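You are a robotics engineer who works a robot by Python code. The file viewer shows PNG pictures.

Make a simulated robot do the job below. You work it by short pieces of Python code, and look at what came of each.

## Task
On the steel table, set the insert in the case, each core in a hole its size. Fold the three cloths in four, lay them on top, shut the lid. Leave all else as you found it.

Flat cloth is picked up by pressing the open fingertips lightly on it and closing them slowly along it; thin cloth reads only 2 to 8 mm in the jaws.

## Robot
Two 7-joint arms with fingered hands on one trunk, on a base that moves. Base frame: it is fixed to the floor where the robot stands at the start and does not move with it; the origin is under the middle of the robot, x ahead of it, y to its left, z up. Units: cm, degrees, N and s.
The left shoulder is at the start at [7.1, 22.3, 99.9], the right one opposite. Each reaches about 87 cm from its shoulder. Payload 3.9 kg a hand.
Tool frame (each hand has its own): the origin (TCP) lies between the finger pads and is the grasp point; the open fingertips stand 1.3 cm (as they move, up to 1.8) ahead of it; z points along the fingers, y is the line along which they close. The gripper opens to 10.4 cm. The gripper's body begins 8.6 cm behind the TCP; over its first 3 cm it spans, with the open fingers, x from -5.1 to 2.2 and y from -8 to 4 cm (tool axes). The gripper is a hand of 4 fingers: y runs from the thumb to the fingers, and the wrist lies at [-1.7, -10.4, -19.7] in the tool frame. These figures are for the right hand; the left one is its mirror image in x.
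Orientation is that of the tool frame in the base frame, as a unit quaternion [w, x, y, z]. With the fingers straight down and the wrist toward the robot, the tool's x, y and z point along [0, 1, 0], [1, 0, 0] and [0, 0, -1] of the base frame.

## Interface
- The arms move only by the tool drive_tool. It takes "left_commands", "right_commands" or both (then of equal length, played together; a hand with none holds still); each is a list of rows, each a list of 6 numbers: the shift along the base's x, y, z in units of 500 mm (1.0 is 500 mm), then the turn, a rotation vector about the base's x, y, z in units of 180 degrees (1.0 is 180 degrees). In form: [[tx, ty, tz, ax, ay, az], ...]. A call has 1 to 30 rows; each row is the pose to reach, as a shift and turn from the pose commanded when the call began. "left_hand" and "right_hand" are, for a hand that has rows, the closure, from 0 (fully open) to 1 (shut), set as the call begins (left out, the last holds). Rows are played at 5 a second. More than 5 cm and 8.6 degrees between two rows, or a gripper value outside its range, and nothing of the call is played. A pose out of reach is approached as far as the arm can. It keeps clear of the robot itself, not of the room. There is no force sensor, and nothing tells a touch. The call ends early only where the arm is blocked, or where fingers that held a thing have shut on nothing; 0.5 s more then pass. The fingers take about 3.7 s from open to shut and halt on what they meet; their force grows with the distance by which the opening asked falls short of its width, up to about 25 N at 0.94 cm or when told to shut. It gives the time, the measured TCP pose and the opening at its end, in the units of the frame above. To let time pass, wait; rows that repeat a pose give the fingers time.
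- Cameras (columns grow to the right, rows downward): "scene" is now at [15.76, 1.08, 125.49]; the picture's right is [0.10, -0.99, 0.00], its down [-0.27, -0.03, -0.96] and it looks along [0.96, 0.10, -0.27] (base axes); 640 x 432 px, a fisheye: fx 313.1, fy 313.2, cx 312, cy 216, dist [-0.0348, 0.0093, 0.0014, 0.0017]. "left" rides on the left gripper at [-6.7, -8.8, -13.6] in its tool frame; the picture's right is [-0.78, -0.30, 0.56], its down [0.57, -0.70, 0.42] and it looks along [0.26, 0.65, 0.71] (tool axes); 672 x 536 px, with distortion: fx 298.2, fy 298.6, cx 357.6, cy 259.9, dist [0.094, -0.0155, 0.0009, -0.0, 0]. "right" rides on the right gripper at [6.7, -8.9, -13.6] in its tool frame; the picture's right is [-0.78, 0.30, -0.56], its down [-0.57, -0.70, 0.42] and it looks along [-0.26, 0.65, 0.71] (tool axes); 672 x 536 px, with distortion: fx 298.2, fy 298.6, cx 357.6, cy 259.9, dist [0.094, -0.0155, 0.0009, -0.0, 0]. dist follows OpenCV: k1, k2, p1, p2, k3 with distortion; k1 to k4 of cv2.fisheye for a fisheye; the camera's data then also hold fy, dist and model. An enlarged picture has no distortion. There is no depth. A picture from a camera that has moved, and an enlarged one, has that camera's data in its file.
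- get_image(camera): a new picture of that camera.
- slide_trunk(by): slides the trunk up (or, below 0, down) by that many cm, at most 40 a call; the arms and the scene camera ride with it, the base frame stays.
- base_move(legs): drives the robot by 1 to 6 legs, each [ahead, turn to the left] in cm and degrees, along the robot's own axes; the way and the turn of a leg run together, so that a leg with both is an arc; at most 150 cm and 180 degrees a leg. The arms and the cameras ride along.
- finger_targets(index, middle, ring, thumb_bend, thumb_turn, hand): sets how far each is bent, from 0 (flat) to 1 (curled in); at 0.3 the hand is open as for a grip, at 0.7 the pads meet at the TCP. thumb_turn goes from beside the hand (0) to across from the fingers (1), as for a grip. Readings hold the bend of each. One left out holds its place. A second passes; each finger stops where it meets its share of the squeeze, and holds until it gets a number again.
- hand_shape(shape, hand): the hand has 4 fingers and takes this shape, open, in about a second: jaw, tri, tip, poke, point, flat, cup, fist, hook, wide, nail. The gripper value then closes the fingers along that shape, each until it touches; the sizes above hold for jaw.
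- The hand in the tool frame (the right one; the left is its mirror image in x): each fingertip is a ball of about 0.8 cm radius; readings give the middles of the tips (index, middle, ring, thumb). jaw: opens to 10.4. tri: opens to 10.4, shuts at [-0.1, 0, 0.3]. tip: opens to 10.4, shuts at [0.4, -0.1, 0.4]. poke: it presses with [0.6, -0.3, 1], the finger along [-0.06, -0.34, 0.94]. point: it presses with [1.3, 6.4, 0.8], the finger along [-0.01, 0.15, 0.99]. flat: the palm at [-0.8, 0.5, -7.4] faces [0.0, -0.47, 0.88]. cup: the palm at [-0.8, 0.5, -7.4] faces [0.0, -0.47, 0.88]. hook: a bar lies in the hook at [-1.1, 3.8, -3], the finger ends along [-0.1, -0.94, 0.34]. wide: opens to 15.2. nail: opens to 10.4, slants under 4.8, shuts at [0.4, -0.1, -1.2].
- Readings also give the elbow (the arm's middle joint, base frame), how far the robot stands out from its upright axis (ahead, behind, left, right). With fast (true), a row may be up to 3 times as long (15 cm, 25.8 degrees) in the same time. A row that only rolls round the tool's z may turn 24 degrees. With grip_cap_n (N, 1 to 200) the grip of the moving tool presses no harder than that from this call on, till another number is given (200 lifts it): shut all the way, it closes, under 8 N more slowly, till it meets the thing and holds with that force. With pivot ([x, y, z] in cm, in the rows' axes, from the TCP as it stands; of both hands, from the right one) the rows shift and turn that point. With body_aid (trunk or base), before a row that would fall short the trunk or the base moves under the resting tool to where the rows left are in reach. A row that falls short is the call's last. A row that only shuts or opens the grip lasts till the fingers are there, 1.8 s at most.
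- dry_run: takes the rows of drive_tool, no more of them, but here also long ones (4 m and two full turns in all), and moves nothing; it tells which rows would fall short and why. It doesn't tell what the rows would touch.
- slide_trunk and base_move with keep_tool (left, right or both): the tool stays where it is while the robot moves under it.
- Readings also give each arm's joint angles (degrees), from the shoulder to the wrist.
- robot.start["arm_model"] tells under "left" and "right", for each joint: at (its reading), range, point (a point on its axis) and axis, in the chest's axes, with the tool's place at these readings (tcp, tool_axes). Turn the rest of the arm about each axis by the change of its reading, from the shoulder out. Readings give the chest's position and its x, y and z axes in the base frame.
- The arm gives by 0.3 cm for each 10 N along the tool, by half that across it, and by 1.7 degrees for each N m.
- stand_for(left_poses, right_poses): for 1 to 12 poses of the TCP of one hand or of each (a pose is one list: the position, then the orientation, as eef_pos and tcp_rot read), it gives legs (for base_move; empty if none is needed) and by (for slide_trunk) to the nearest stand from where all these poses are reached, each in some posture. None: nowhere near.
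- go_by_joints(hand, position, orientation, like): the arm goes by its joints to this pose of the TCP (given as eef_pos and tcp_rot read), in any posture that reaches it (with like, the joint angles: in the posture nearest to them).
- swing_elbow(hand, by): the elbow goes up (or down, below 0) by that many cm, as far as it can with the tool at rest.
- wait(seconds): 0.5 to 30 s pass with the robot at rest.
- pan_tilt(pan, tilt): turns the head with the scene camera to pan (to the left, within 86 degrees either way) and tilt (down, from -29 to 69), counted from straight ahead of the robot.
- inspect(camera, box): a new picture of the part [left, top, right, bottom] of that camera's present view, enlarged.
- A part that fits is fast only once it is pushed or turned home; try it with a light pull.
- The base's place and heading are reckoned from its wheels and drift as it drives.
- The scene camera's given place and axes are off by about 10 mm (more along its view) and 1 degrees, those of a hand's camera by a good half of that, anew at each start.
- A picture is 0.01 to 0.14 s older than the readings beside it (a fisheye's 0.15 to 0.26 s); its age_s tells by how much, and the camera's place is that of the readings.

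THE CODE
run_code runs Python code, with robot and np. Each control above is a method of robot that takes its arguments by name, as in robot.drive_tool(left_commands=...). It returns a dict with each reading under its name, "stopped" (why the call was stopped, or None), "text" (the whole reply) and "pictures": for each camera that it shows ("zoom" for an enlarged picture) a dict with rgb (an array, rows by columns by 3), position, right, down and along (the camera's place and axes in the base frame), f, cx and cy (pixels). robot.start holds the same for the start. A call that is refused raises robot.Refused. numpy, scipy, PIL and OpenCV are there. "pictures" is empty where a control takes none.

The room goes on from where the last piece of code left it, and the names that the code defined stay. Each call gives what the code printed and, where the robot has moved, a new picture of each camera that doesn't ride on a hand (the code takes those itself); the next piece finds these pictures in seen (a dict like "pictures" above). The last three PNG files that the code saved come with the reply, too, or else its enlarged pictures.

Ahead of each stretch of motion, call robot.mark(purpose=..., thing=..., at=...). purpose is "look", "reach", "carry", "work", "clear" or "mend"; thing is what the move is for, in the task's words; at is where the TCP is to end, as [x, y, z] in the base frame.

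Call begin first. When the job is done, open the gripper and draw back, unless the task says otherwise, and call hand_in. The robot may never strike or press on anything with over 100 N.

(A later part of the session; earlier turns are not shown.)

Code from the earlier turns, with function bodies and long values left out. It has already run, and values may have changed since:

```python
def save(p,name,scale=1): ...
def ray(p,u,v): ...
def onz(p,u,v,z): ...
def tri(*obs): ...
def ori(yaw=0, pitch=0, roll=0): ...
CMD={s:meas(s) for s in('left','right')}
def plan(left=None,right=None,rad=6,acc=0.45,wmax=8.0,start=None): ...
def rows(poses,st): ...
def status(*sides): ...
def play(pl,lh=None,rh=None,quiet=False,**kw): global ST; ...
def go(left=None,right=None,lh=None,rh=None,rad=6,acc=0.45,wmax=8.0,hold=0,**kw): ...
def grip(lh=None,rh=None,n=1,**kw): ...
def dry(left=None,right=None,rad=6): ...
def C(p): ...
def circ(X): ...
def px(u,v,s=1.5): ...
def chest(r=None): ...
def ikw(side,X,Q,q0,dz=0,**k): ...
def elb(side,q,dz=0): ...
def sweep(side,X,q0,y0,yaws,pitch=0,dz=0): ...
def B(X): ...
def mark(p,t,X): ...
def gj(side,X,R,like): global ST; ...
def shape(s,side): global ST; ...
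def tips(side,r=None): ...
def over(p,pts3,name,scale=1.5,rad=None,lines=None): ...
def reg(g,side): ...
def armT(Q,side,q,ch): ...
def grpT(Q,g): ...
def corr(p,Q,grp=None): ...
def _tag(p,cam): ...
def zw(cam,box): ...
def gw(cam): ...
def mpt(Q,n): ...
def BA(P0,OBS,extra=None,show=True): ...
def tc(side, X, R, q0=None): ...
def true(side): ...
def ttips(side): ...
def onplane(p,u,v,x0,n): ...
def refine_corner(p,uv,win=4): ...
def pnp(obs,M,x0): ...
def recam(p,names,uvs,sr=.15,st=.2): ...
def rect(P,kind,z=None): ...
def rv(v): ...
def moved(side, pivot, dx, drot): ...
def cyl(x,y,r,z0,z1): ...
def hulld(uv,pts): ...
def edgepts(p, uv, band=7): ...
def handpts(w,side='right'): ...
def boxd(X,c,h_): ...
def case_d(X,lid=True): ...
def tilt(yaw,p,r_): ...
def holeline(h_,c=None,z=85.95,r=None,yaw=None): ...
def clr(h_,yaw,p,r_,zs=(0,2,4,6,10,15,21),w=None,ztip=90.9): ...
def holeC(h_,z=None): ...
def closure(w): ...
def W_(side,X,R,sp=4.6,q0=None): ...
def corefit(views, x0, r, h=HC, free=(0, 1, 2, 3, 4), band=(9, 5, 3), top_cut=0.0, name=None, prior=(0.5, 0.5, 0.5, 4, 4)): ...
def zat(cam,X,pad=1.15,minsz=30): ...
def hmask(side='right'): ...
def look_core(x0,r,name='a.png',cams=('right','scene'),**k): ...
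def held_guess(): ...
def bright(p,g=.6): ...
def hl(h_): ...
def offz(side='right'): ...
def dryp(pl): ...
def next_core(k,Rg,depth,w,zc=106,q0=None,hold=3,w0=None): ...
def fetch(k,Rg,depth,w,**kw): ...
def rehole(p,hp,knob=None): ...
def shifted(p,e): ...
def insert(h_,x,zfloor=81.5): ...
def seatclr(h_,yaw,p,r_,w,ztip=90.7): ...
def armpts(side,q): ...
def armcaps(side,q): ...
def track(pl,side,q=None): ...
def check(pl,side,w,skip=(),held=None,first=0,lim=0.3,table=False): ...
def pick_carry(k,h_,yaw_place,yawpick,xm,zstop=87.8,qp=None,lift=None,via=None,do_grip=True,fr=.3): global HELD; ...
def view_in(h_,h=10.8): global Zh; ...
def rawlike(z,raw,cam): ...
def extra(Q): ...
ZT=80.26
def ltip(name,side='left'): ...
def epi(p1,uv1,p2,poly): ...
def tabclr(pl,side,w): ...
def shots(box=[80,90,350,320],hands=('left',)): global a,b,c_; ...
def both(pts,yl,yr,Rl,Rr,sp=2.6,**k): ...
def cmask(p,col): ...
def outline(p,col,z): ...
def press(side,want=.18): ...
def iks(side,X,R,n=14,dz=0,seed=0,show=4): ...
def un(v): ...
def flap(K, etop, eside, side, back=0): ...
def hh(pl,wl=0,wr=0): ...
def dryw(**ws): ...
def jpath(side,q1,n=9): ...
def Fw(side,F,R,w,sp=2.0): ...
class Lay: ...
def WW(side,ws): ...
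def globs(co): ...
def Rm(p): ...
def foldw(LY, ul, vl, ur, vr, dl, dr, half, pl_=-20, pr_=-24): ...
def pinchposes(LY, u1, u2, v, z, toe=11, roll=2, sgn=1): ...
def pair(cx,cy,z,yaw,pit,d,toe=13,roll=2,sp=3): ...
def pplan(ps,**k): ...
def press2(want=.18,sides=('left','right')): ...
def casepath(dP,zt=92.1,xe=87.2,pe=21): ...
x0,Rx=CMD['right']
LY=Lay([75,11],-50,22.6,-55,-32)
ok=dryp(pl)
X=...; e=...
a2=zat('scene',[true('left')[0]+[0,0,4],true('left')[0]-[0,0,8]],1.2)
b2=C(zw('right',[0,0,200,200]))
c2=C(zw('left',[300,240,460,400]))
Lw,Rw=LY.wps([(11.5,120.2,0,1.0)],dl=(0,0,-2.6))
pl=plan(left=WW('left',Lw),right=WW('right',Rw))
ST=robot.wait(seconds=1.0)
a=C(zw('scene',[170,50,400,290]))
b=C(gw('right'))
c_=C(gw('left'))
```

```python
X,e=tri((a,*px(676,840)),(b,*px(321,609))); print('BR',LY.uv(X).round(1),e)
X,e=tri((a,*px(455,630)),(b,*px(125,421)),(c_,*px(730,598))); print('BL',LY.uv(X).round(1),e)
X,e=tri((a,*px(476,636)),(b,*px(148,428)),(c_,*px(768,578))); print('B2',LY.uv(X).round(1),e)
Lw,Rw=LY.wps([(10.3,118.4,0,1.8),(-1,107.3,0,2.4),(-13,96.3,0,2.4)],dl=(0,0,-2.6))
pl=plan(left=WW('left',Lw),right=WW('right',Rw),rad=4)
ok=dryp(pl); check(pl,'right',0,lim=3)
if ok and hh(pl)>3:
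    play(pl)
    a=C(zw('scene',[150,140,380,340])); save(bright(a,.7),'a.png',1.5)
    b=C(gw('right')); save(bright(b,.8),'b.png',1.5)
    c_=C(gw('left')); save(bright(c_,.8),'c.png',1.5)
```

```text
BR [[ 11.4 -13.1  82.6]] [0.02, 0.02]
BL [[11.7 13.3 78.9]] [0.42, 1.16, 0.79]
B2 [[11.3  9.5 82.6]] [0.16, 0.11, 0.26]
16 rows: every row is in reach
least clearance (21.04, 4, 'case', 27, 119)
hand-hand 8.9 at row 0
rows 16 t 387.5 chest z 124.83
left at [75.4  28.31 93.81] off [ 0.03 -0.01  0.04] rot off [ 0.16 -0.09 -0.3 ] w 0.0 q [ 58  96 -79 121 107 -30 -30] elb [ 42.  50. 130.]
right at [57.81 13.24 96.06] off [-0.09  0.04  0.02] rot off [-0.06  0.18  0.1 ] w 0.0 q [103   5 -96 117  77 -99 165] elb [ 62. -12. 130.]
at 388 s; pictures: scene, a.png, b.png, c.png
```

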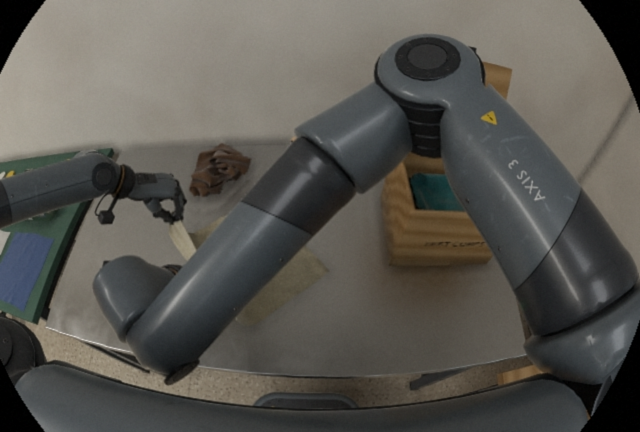

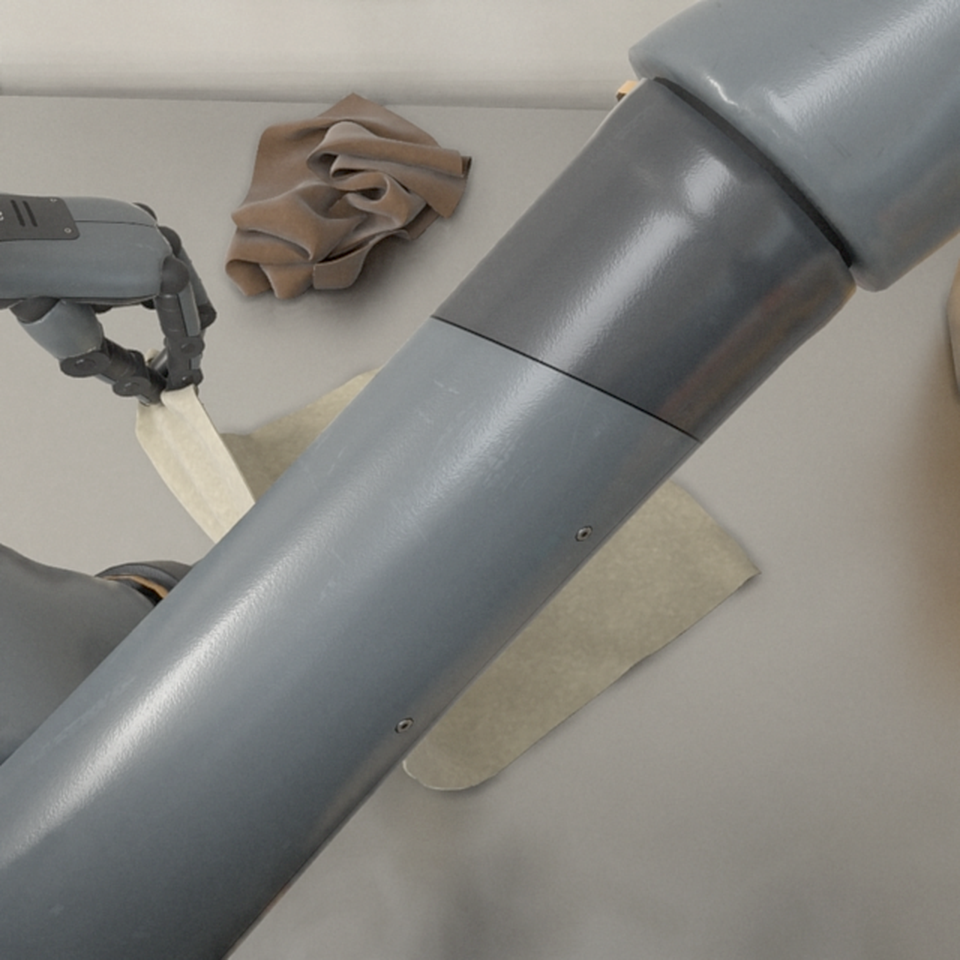

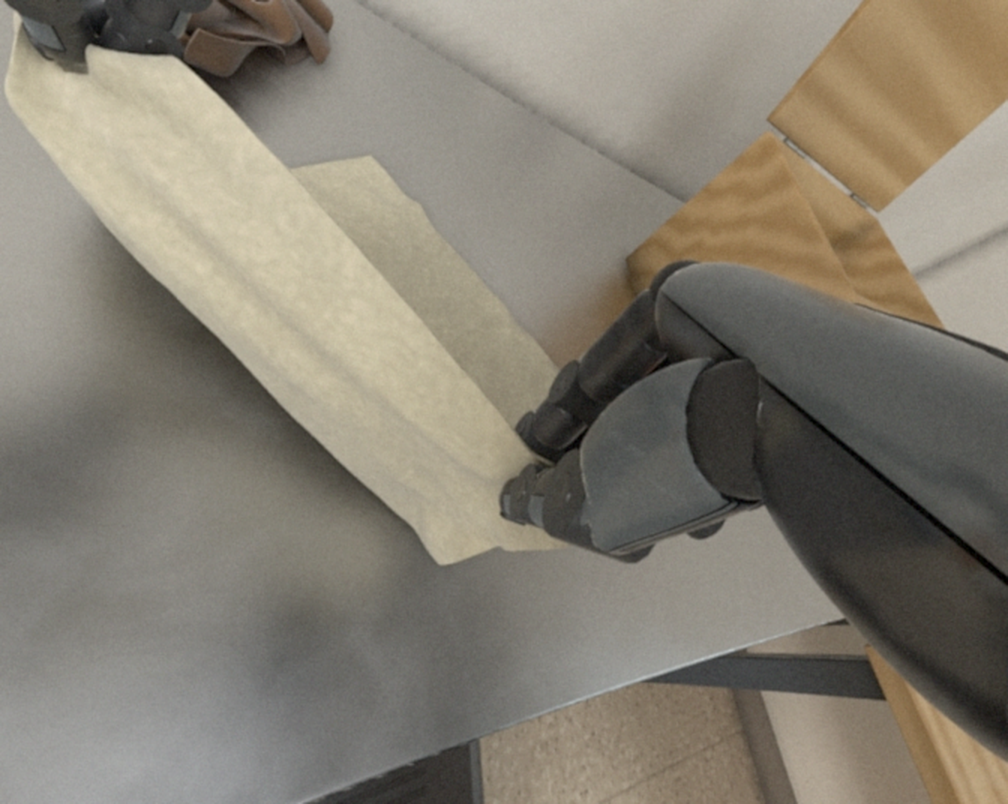

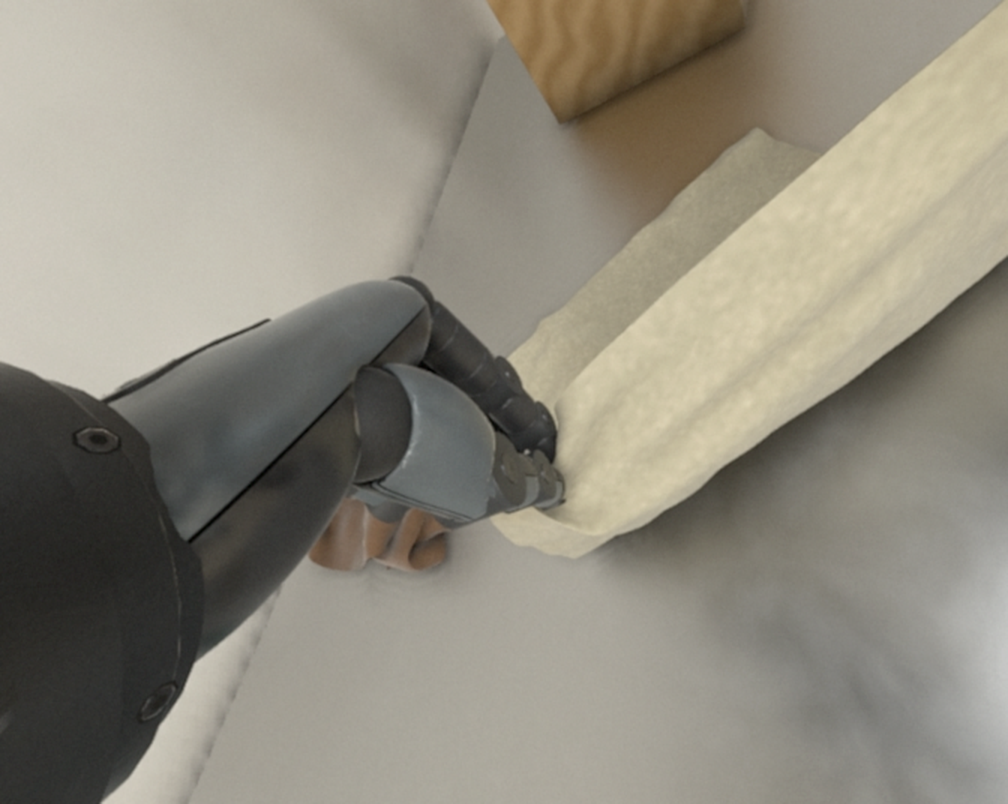

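```python
print('FL',LY.uv(onz(b,*px(371,155),ZT+.1)).round(1),LY.uv(onz(b,*px(371,155),ZT+.4)).round(1))
X,e=tri((a,*px(761,572)),(c_,*px(755,128))); print('FR',LY.uv(X).round(2),e,LY.uv(onz(a,*px(761,572),ZT+.3)).round(1))
for u in [(378,370),(300,410),(240,433)]: print('L side',LY.uv(onz(a,*px(*u),ZT+.25)).round(1))
for u in [(700,622),(600,692),(500,773)]: print('R side',LY.uv(onz(a,*px(*u),ZT+.25)).round(1))
for u in [(290,168),(410,198),(480,280),(555,365)]: print('b',LY.uv(onz(b,*px(*u),ZT+.2)).round(1))
TL=true('left')[0]
a2=zat('scene',[TL+[0,0,5],TL-[0,0,7]],1.0); save(bright(a2,.8),'a.png',1.5)
```

```text
FL [[ 9.  15.7 80.4]] [[ 8.7 15.5 80.7]]
FR [[ 10.1  -13.55  79.93]] [0.14, 0.14] [[ 10.  -13.7  80.6]]
L side [[-0.4 15.1 80.5]]
L side [[-6.3 15.4 80.5]]
L side [[-10.3  16.2  80.5]]
R side [[  4.9 -13.8  80.5]]
R side [[ -2.3 -13.5  80.5]]
R side [[ -9.3 -13.8  80.5]]
b [[ 0.8 15.5 80.5]]
b [[ 9.3 10.9 80.5]]
b [[ 9.5  1.2 80.5]]
b [[ 9.9 -9.7 80.5]]
at 388 s; pictures: a.png
```

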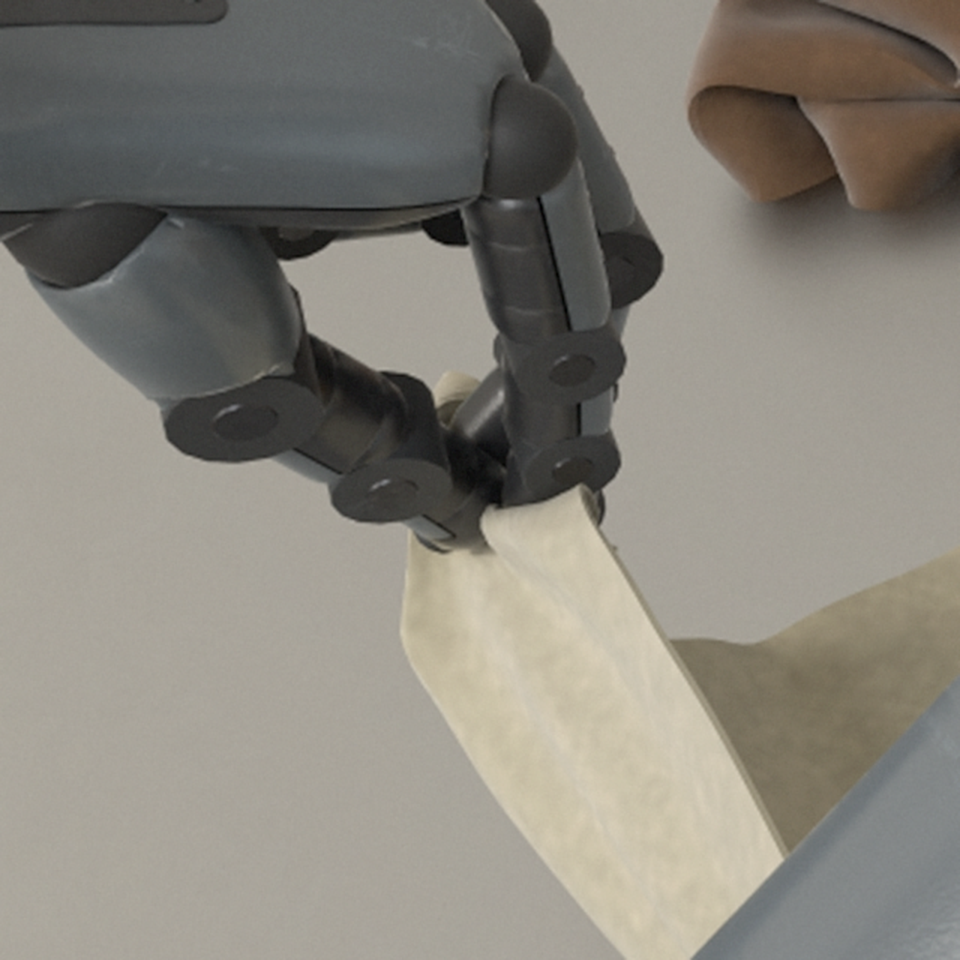

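```python
fw=foldw(LY,9.0,11.2,10.0,-11.35,4.6,2.5,19.6,pl_=6,pr_=-20)
fw['left'][2]=(LY.P(4.9,11.2,84.4),ori(LY.yl,6),1.6); fw['left'][3]=(LY.P(4.5,11.2,82.2),ori(LY.yl,6),1.2)
pl=plan(left=WW('left',fw['left']),right=WW('right',fw['right']),rad=2)
ok=dryp(pl); check(pl,'right',0,lim=3); tabclr(pl,'left',0); tabclr(pl,'right',0)
print([round(float(np.linalg.norm(l[0]-r[0])),1) for l,r in zip(pl['left'],pl['right'])])
if ok and hh(pl)>3:
    mark('work','cream cloth: first fold',fw['left'][-1][0])
    play(pl)
    a=C(zw('scene',[170,160,360,340])); save(bright(a,.7),'a.png',1.5)
    b=C(gw('right')); save(bright(b,.8),'b.png',1.5)
    c_=C(gw('left')); save(bright(c_,.8),'c.png',1.5)
```

```text
15 rows: every row is in reach
least clearance (10.24, 14, 'case', 91, 119)
left table: hand 0.6 arm 14.1
right table: hand 0.2 arm 18.0
[23.2, 23.2, 23.3, 23.3, 23.4, 23.4, 23.4, 23.4, 23.4, 23.4, 23.3, 23.3, 23.3, 23.4, 23.4]
hand-hand 9.0 at row 2
rows 15 t 391.4 chest z 124.82
left at [86.62 14.84 82.23] off [ 0.09 -0.01  0.01] rot off [-0.16 -0.1  -0.09] w 0.0 q [ 59  58 -86  91  92 -19 -19] elb [ 55.  41. 119.]
right at [70.57 -2.32 82.03] off [-0.04  0.02 -0.02] rot off [-0.24 -0.07  0.31] w 0.0 q [  85   36 -115  113   58  -63  138] elb [ 63. -30. 125.]
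at 392 s; pictures: scene, a.png, b.png, c.png
```

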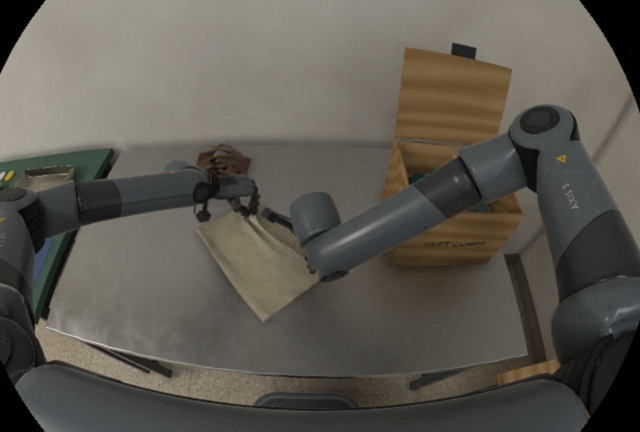

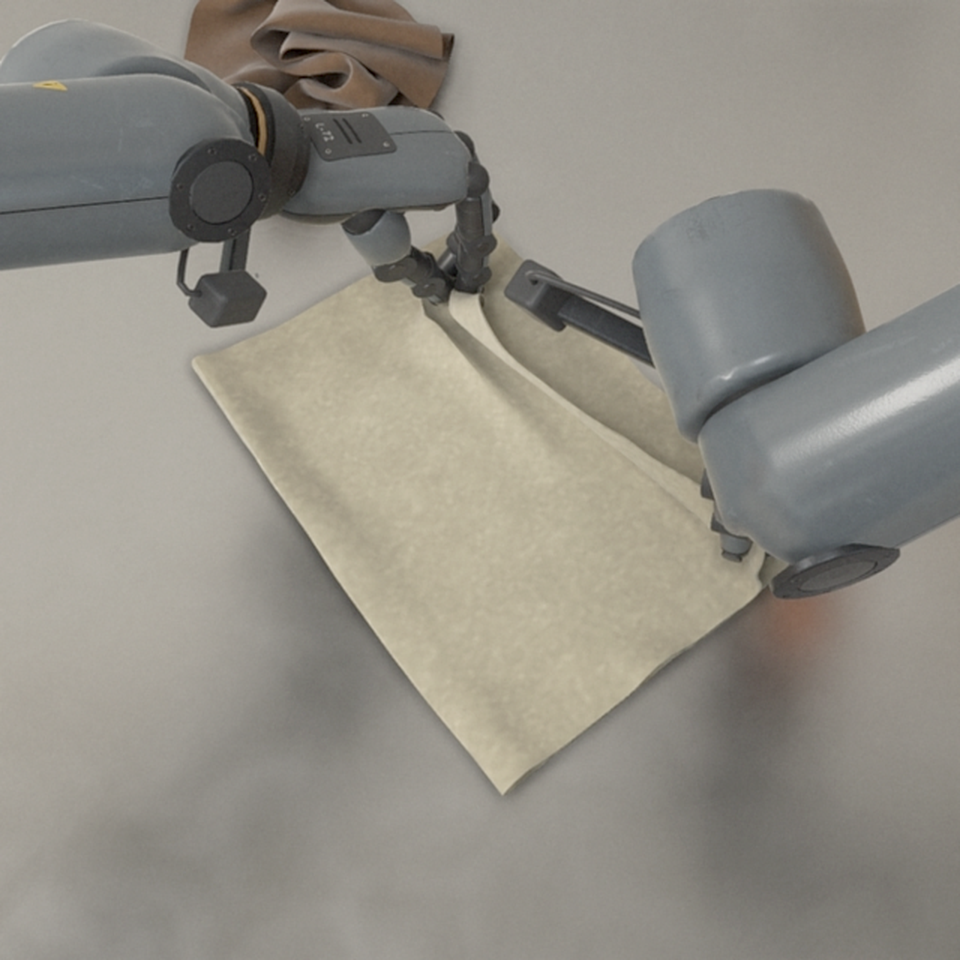

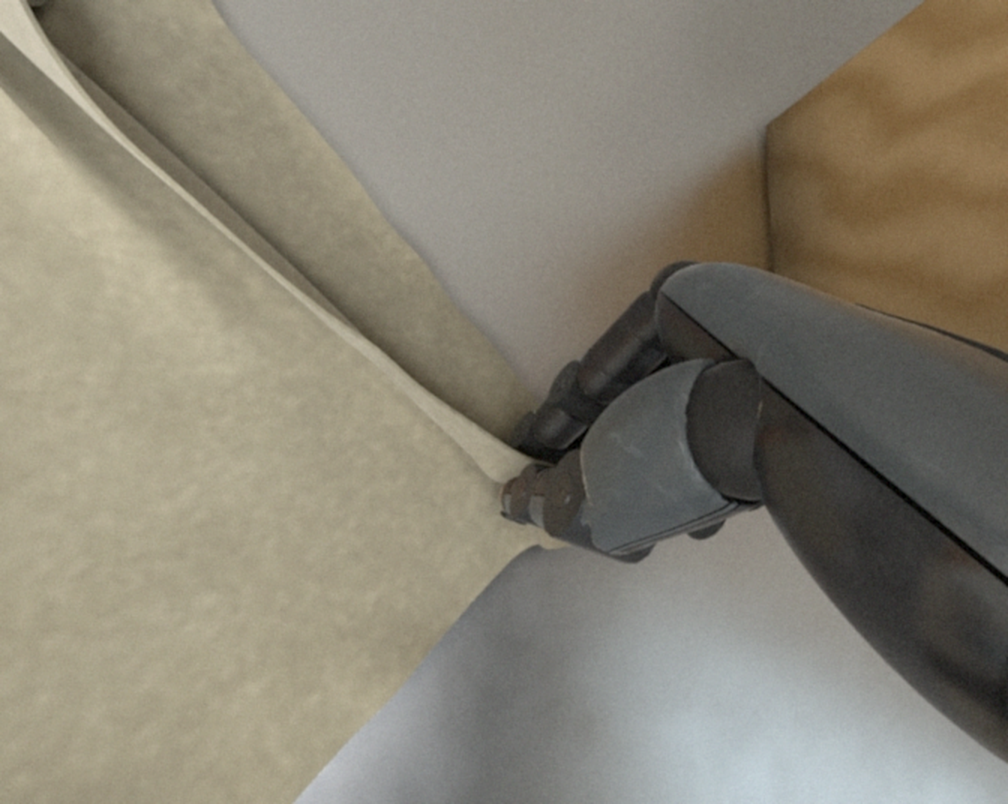

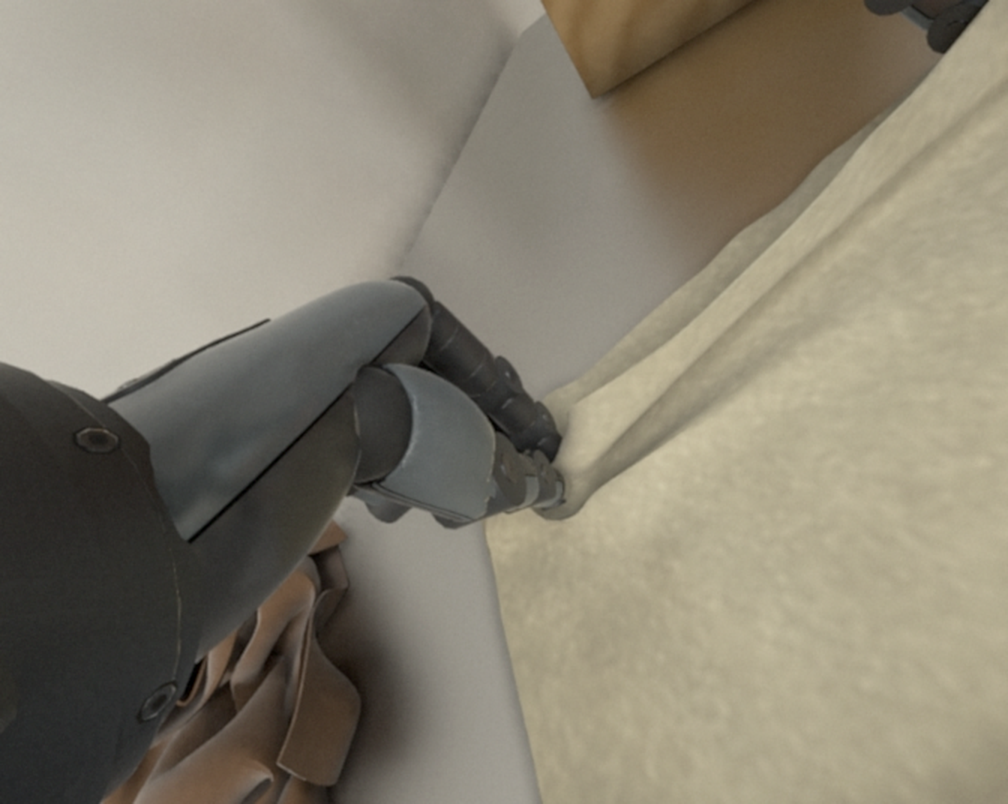

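```python
for u in [(192,360),(504,795),(340,590)]: print('crease',LY.uv(onz(a,*px(*u),ZT+.6)).round(1))
xl,rl=true('left'); xr,rr=true('right'); e3=np.r_[LY.e,0]; f3=np.r_[LY.f,0]
(XL,RL),(XR,RR)=pinchposes(LY,-7.6,8.0,.8,88,toe=13)
Lw=[(xl+1.5*e3+2*f3+[0,0,3.5],ori(LY.yl,4),1.5),(xl+3*e3+2*f3+[0,0,9],ori(LY.yl+8,0),3),([79,24,94],ori(-10,0),4.5),(XL,RL,3.5)]
Rw=[(xr-3.5*e3+1.5*f3+[0,0,3.6],ori(LY.yr,-18),1.5),(xr-4*e3+2*f3+[0,0,10],ori(LY.yr+8,-10),3),([75,-2,94],ori(12,0),4.5),(XR,RR,3.5)]
pl0={'left':[(CMD['left'][0]+(1.3*f3+[0,0,.4])*min(1,(i+1)/6),CMD['left'][1]) for i in range(6)],'right':[(CMD['right'][0]+[0,0,min(.9,.25*(i+1))],CMD['right'][1]) for i in range(6)]}
st={s:pl0[s][-1] for s in pl0}
pl=plan(left=WW('left',Lw),right=WW('right',Rw),rad=4,start=st); full={s:pl0[s]+pl[s] for s in pl}
ok=dryp(full); check(full,'right',5,lim=2)
if ok and hh(full,5,5)>1.5:
    mark('clear','cream cloth: let go of the first fold',Lw[1][0])
    k=12; play({s:full[s][:k] for s in full},lh=closure(3.6),rh=closure(3.3),quiet=True)
    mark('reach','cream cloth: middle line for the second fold',XR)
    play({s:full[s][k:] for s in full},lh=closure(5.2),rh=closure(5.2))
    a=C(zw('scene',[170,160,370,340])); save(bright(a,.7),'a.png',1.5)
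    b=C(gw('right')); save(bright(b,.8),'b.png',1.5)
    c_=C(gw('left')); save(bright(c_,.8),'c.png',1.5)
```

```text
crease [[-8.9 16.1 80.9]]
crease [[ -8.9 -14.3  80.9]]
crease [[-9.5 -1.  80.9]]
23 rows: every row is in reach
least clearance (7.17, 22, 'case', 124, 119)
hand-hand 2.9 at row 22
rows 11 t 398.0 chest z 124.9
left at [70.72 17.44 87.97] off [-0.04 -0.02 -0.02] rot off [0.06 0.26 0.07] w 5.17 q [ 42  68 -83 134  14 -84 117] elb [ 48.  46. 117.]
right at [80.11  5.29 87.48] off [-0.04  0.03  0.02] rot off [-0.01 -0.19  0.27] w 5.19 q [  95   35 -126   97   29  -10   85] elb [ 63. -28. 130.]
at 398 s; pictures: scene, a.png, b.png, c.png
```

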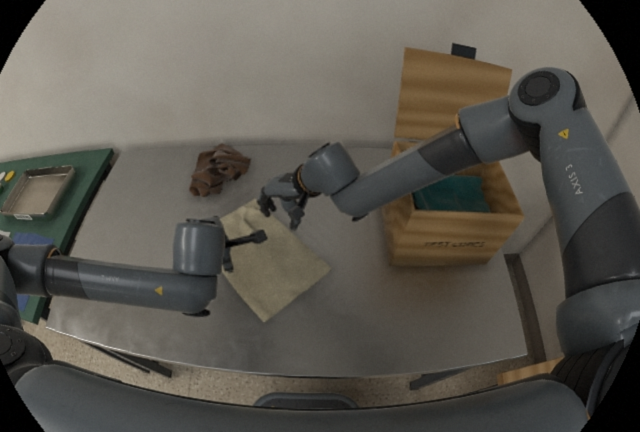

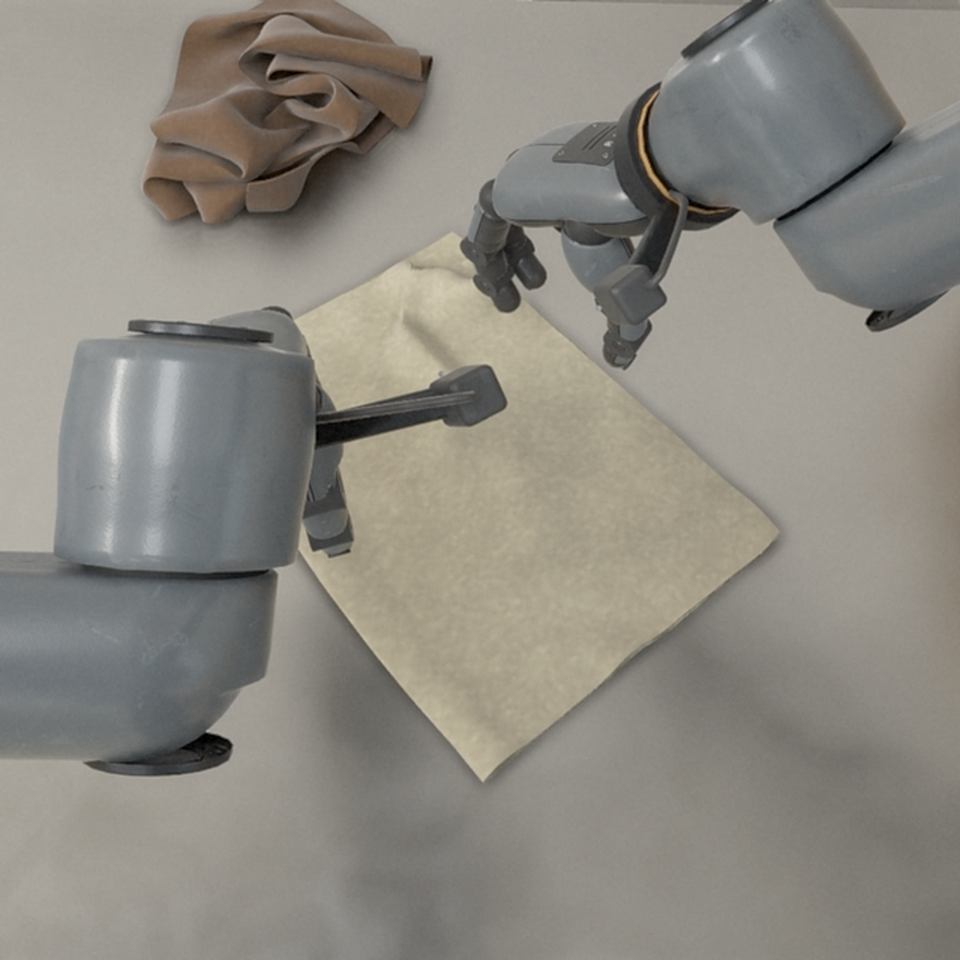

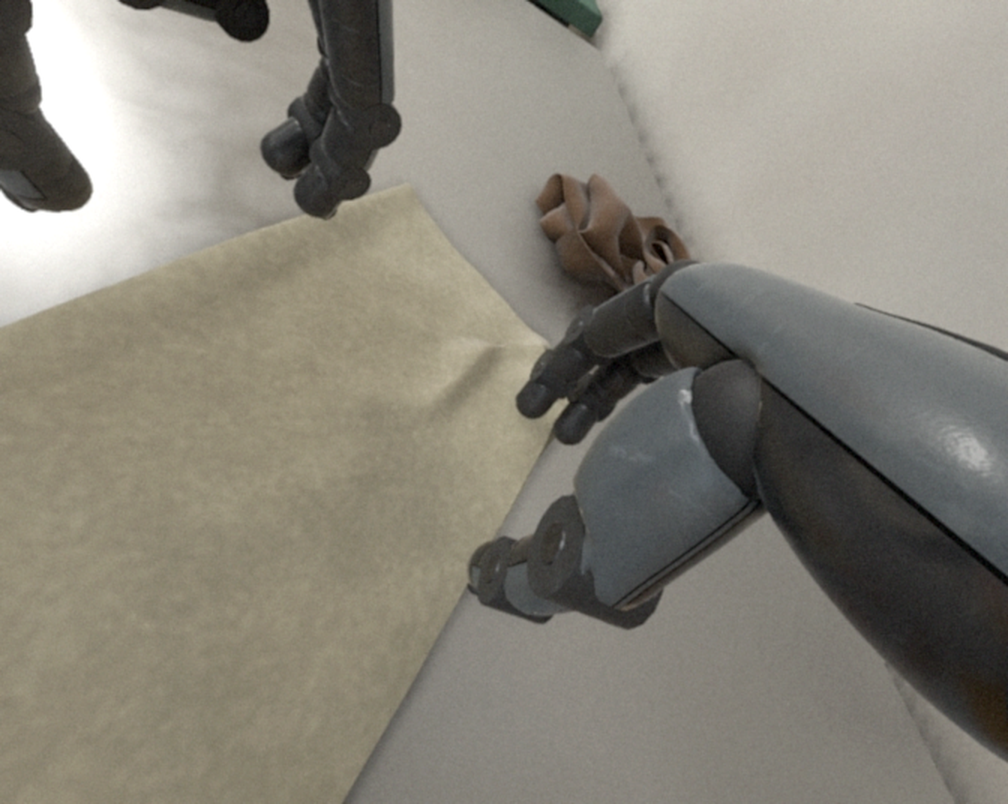

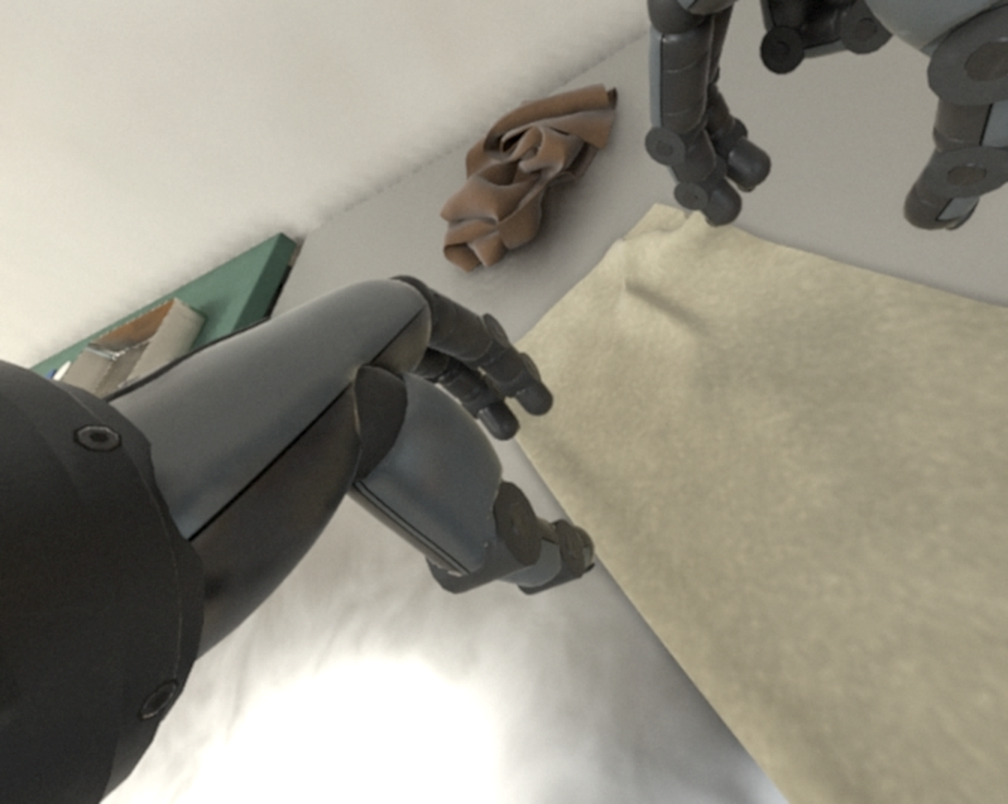

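```python
for u in [(780,535),(700,455),(620,375),(540,310),(452,232),(300,315),(483,783),(340,605),(630,662)]: print(u,LY.uv(onz(a,*px(*u),ZT+.45)).round(1))
for u in [(408,184),(200,252),(0,327),(470,592),(400,705),(345,800),(520,318)]: print('b',u,LY.uv(onz(b,*px(*u),ZT+.45)).round(1))
Z=[LY.P(2,7,81),LY.P(11,7,81),LY.P(2,17,81),LY.P(11,17,81)]
a2=zat('scene',Z,1.1); save(bright(a2,.9),'a.png',1.5)
c2=zat('left',Z,1.0); save(bright(c2,1),'c.png',1.5)
b2=zat('right',Z,1.0); save(bright(b2,.9),'b.png',1.5)
```

```text
(780, 535) [[ 10.5 -13.5  80.7]]
(700, 455) [[10.4 -7.1 80.7]]
(620, 375) [[10.2 -0.1 80.7]]
(540, 310) [[ 9.4  6.6 80.7]]
(452, 232) [[ 8.7 15.1 80.7]]
(300, 315) [[-1.9 15.3 80.7]]
(483, 783) [[ -8.8 -14.4  80.7]]
(340, 605) [[-9.4 -2.4 80.7]]
(630, 662) [[  0.1 -14.1  80.7]]
b (408, 184) [[-9.5 16.2 80.7]]
b (200, 252) [[-9.5  2.1 80.7]]
b (0, 327) [[-9.  -4.9 80.7]]
b (470, 592) [[10.2 -1.  80.7]]
b (400, 705) [[10.3 -5.7 80.7]]
b (345, 800) [[10.5 -8.5 80.7]]
b (520, 318) [[ 2.3 14.9 80.7]]
at 398 s; pictures: a.png, c.png, b.png
```

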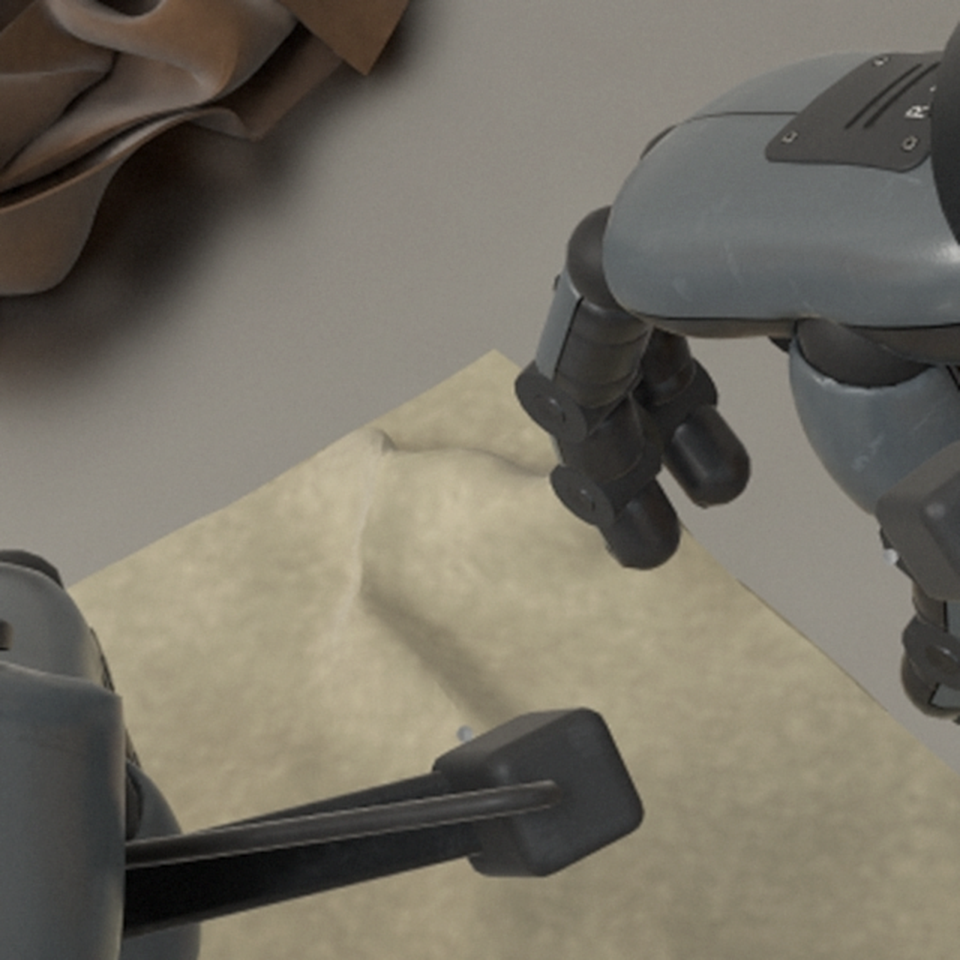

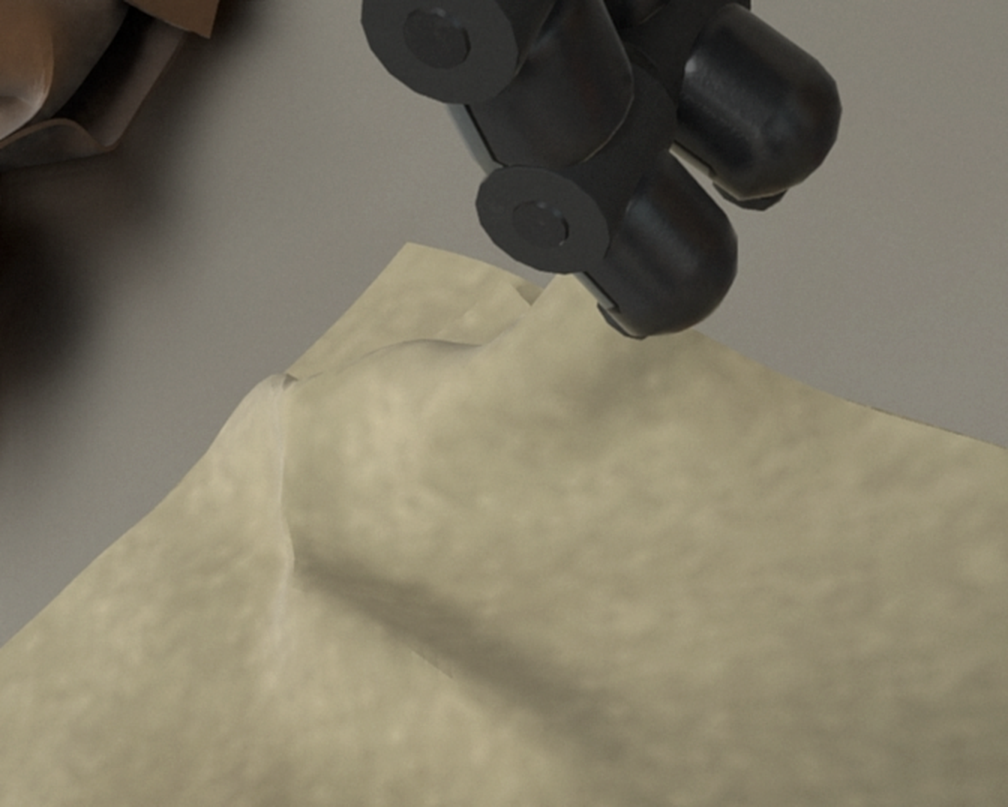

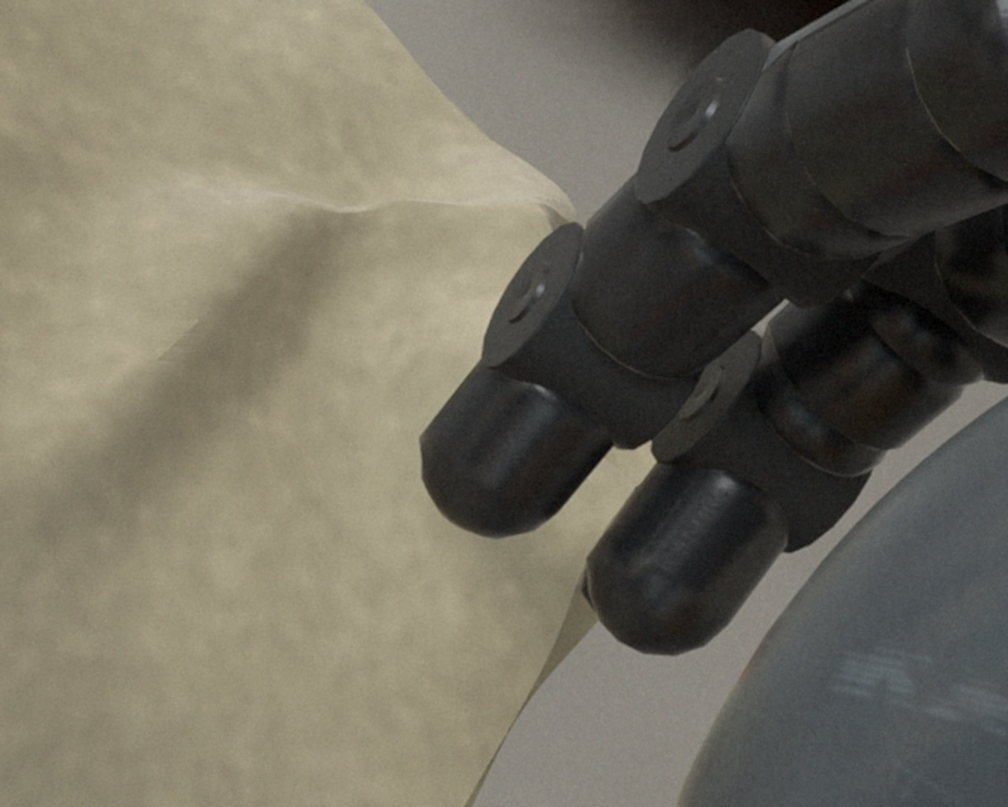

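```python
cS=LY.P(-.05,.85,0); dP=15.1
pl=pplan([pair(cS[0],cS[1],83,40,0,dP,sp=2.5),pair(cS[0],cS[1],81.35,40,0,dP,sp=.7)],rad=1)
if dryp(pl) and hh(pl,5,5)>1.5:
    mark('reach','cream cloth: middle line',pl['right'][-1][0])
    if play(pl):
        press2()
        mark('work','cream cloth: pinch the middle line',CMD['right'][0])
        grip(lh=1,rh=1,n=3)
        print(ST['left_fingertips'],ST['right_fingertips'])
    a=C(zw('scene',[170,160,370,340])); save(bright(a,.7),'a.png',1.5)
    b=C(gw('right')); save(bright(b,.8),'b.png',1.5)
    c_=C(gw('left')); save(bright(c_,.8),'c.png',1.5)
```

```text
6 rows: every row is in reach
hand-hand 2.4 at row 5
rows 6 t 399.5 chest z 124.86
left at [70.85 17.55 81.51] off [0.01 0.04 0.16] rot off [ 0.09  0.05 -0.15] w 5.17 q [ 39  62 -88 123   7 -79 120] elb [ 48.  45. 114.]
right at [79.92  5.62 80.96] off [0.   0.04 0.17] rot off [-0.04 -0.18  0.47] w 5.19 q [  83   31 -122   88   25  -11   82] elb [ 63. -27. 123.]
left press 0.16 [81.09 81.05 81.17] [[-5.9, 3.9], [-7.9, 4.5], [-8.4, -2.5]]
right press 0.17 [81.13 81.14 81.15] [[5.6, 3.8], [7.6, 4.3], [8.2, -2.5]]
rows 3 t 403.2 chest z 124.82
left at [70.82 17.42 81.59] off [-0.03 -0.09  0.24] rot off [-0.07  0.07 -0.16] w 0.0 q [ 39  62 -88 124   8 -79 120] elb [ 48.  45. 114.]
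right at [79.8   5.72 81.08] off [-0.12  0.15  0.29] rot off [ 0.12 -0.17  0.47] w 0.0 q [  84   31 -122   88   25  -11   82] elb [ 63. -28. 123.]
[[-0.66, 0.59, 0.5], [1.11, 0.56, 0.32], [2.99, -0.52, -6.28], [-0.04, -0.92, 0.46]] [[0.65, 0.51, 0.45], [-1.11, 0.32, 0.4], [-3.0, -0.75, -6.23], [-0.11, -0.85, 0.39]]
at 403 s; pictures: scene, a.png, b.png, c.png
```

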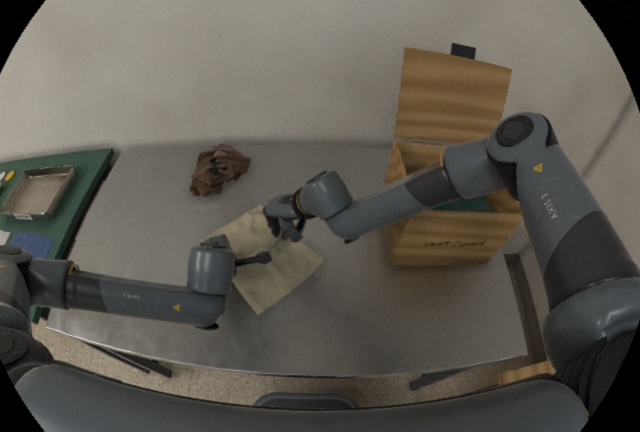

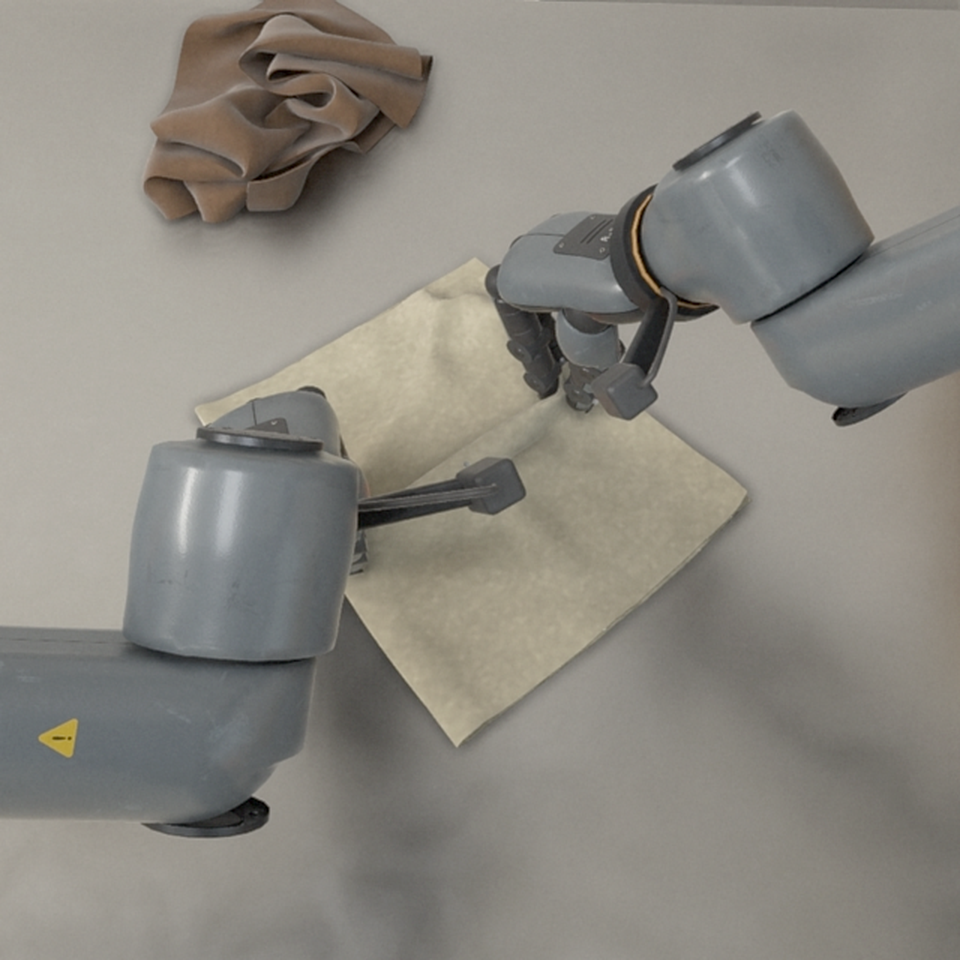

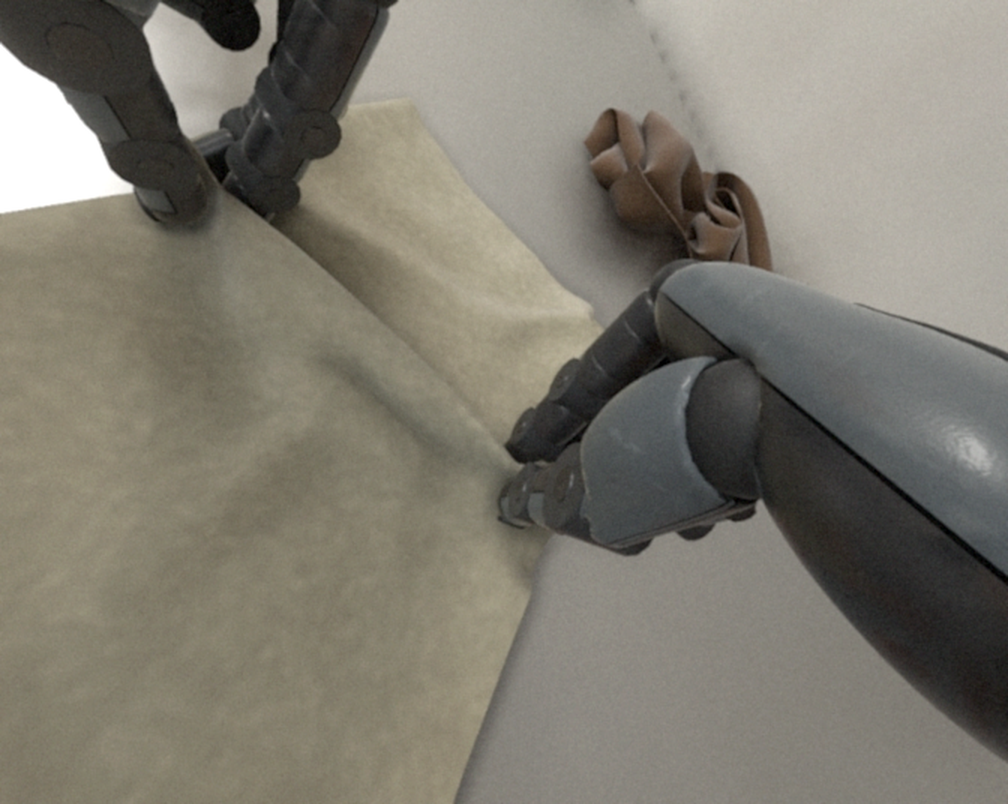

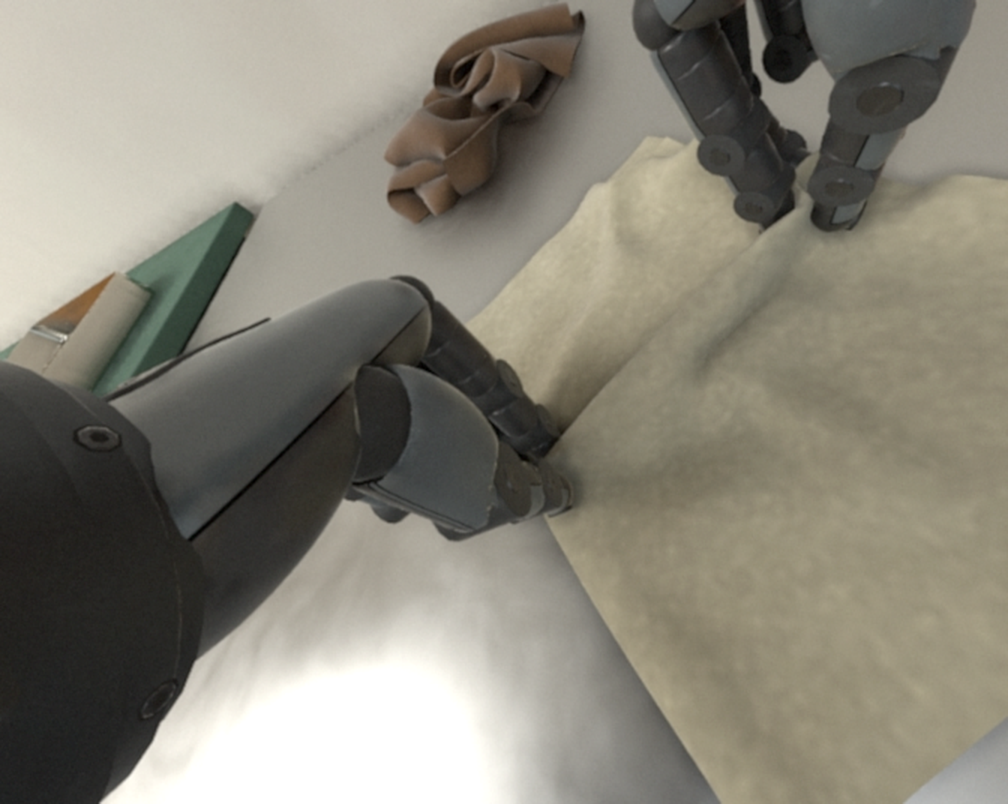

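```python
pl=pplan([pair(cS[0],cS[1],85,40,0,dP,sp=1.2),pair(cS[0]+.5,cS[1]-.5,99,40,0,dP,sp=2)],rad=1)
if dryp(pl):
    mark('work','cream cloth: second fold, lift by the middle line',pl['right'][-1][0])
    play(pl)
    a=C(zw('scene',[170,140,370,340])); save(bright(a,.7),'a.png',1.5)
    b=C(gw('right')); save(bright(b,.8),'b.png',1.5)
    c_=C(gw('left')); save(bright(c_,.8),'c.png',1.5)
```

```text
11 rows: every row is in reach
rows 11 t 406.6 chest z 124.8
left at [71.26 16.95 98.96] off [-0.01  0.01 -0.01] rot off [0.07 0.2  0.11] w 0.0 q [ 36  67 -57 144  27 -99 104] elb [ 47.  46. 116.]
right at [80.5   5.04 98.43] off [ 0.02 -0.08  0.02] rot off [-0.01 -0.13  0.17] w 0.0 q [ 119   37 -136  106   39   -2   90] elb [ 60. -26. 141.]
at 408 s; pictures: scene, a.png, b.png, c.png
```

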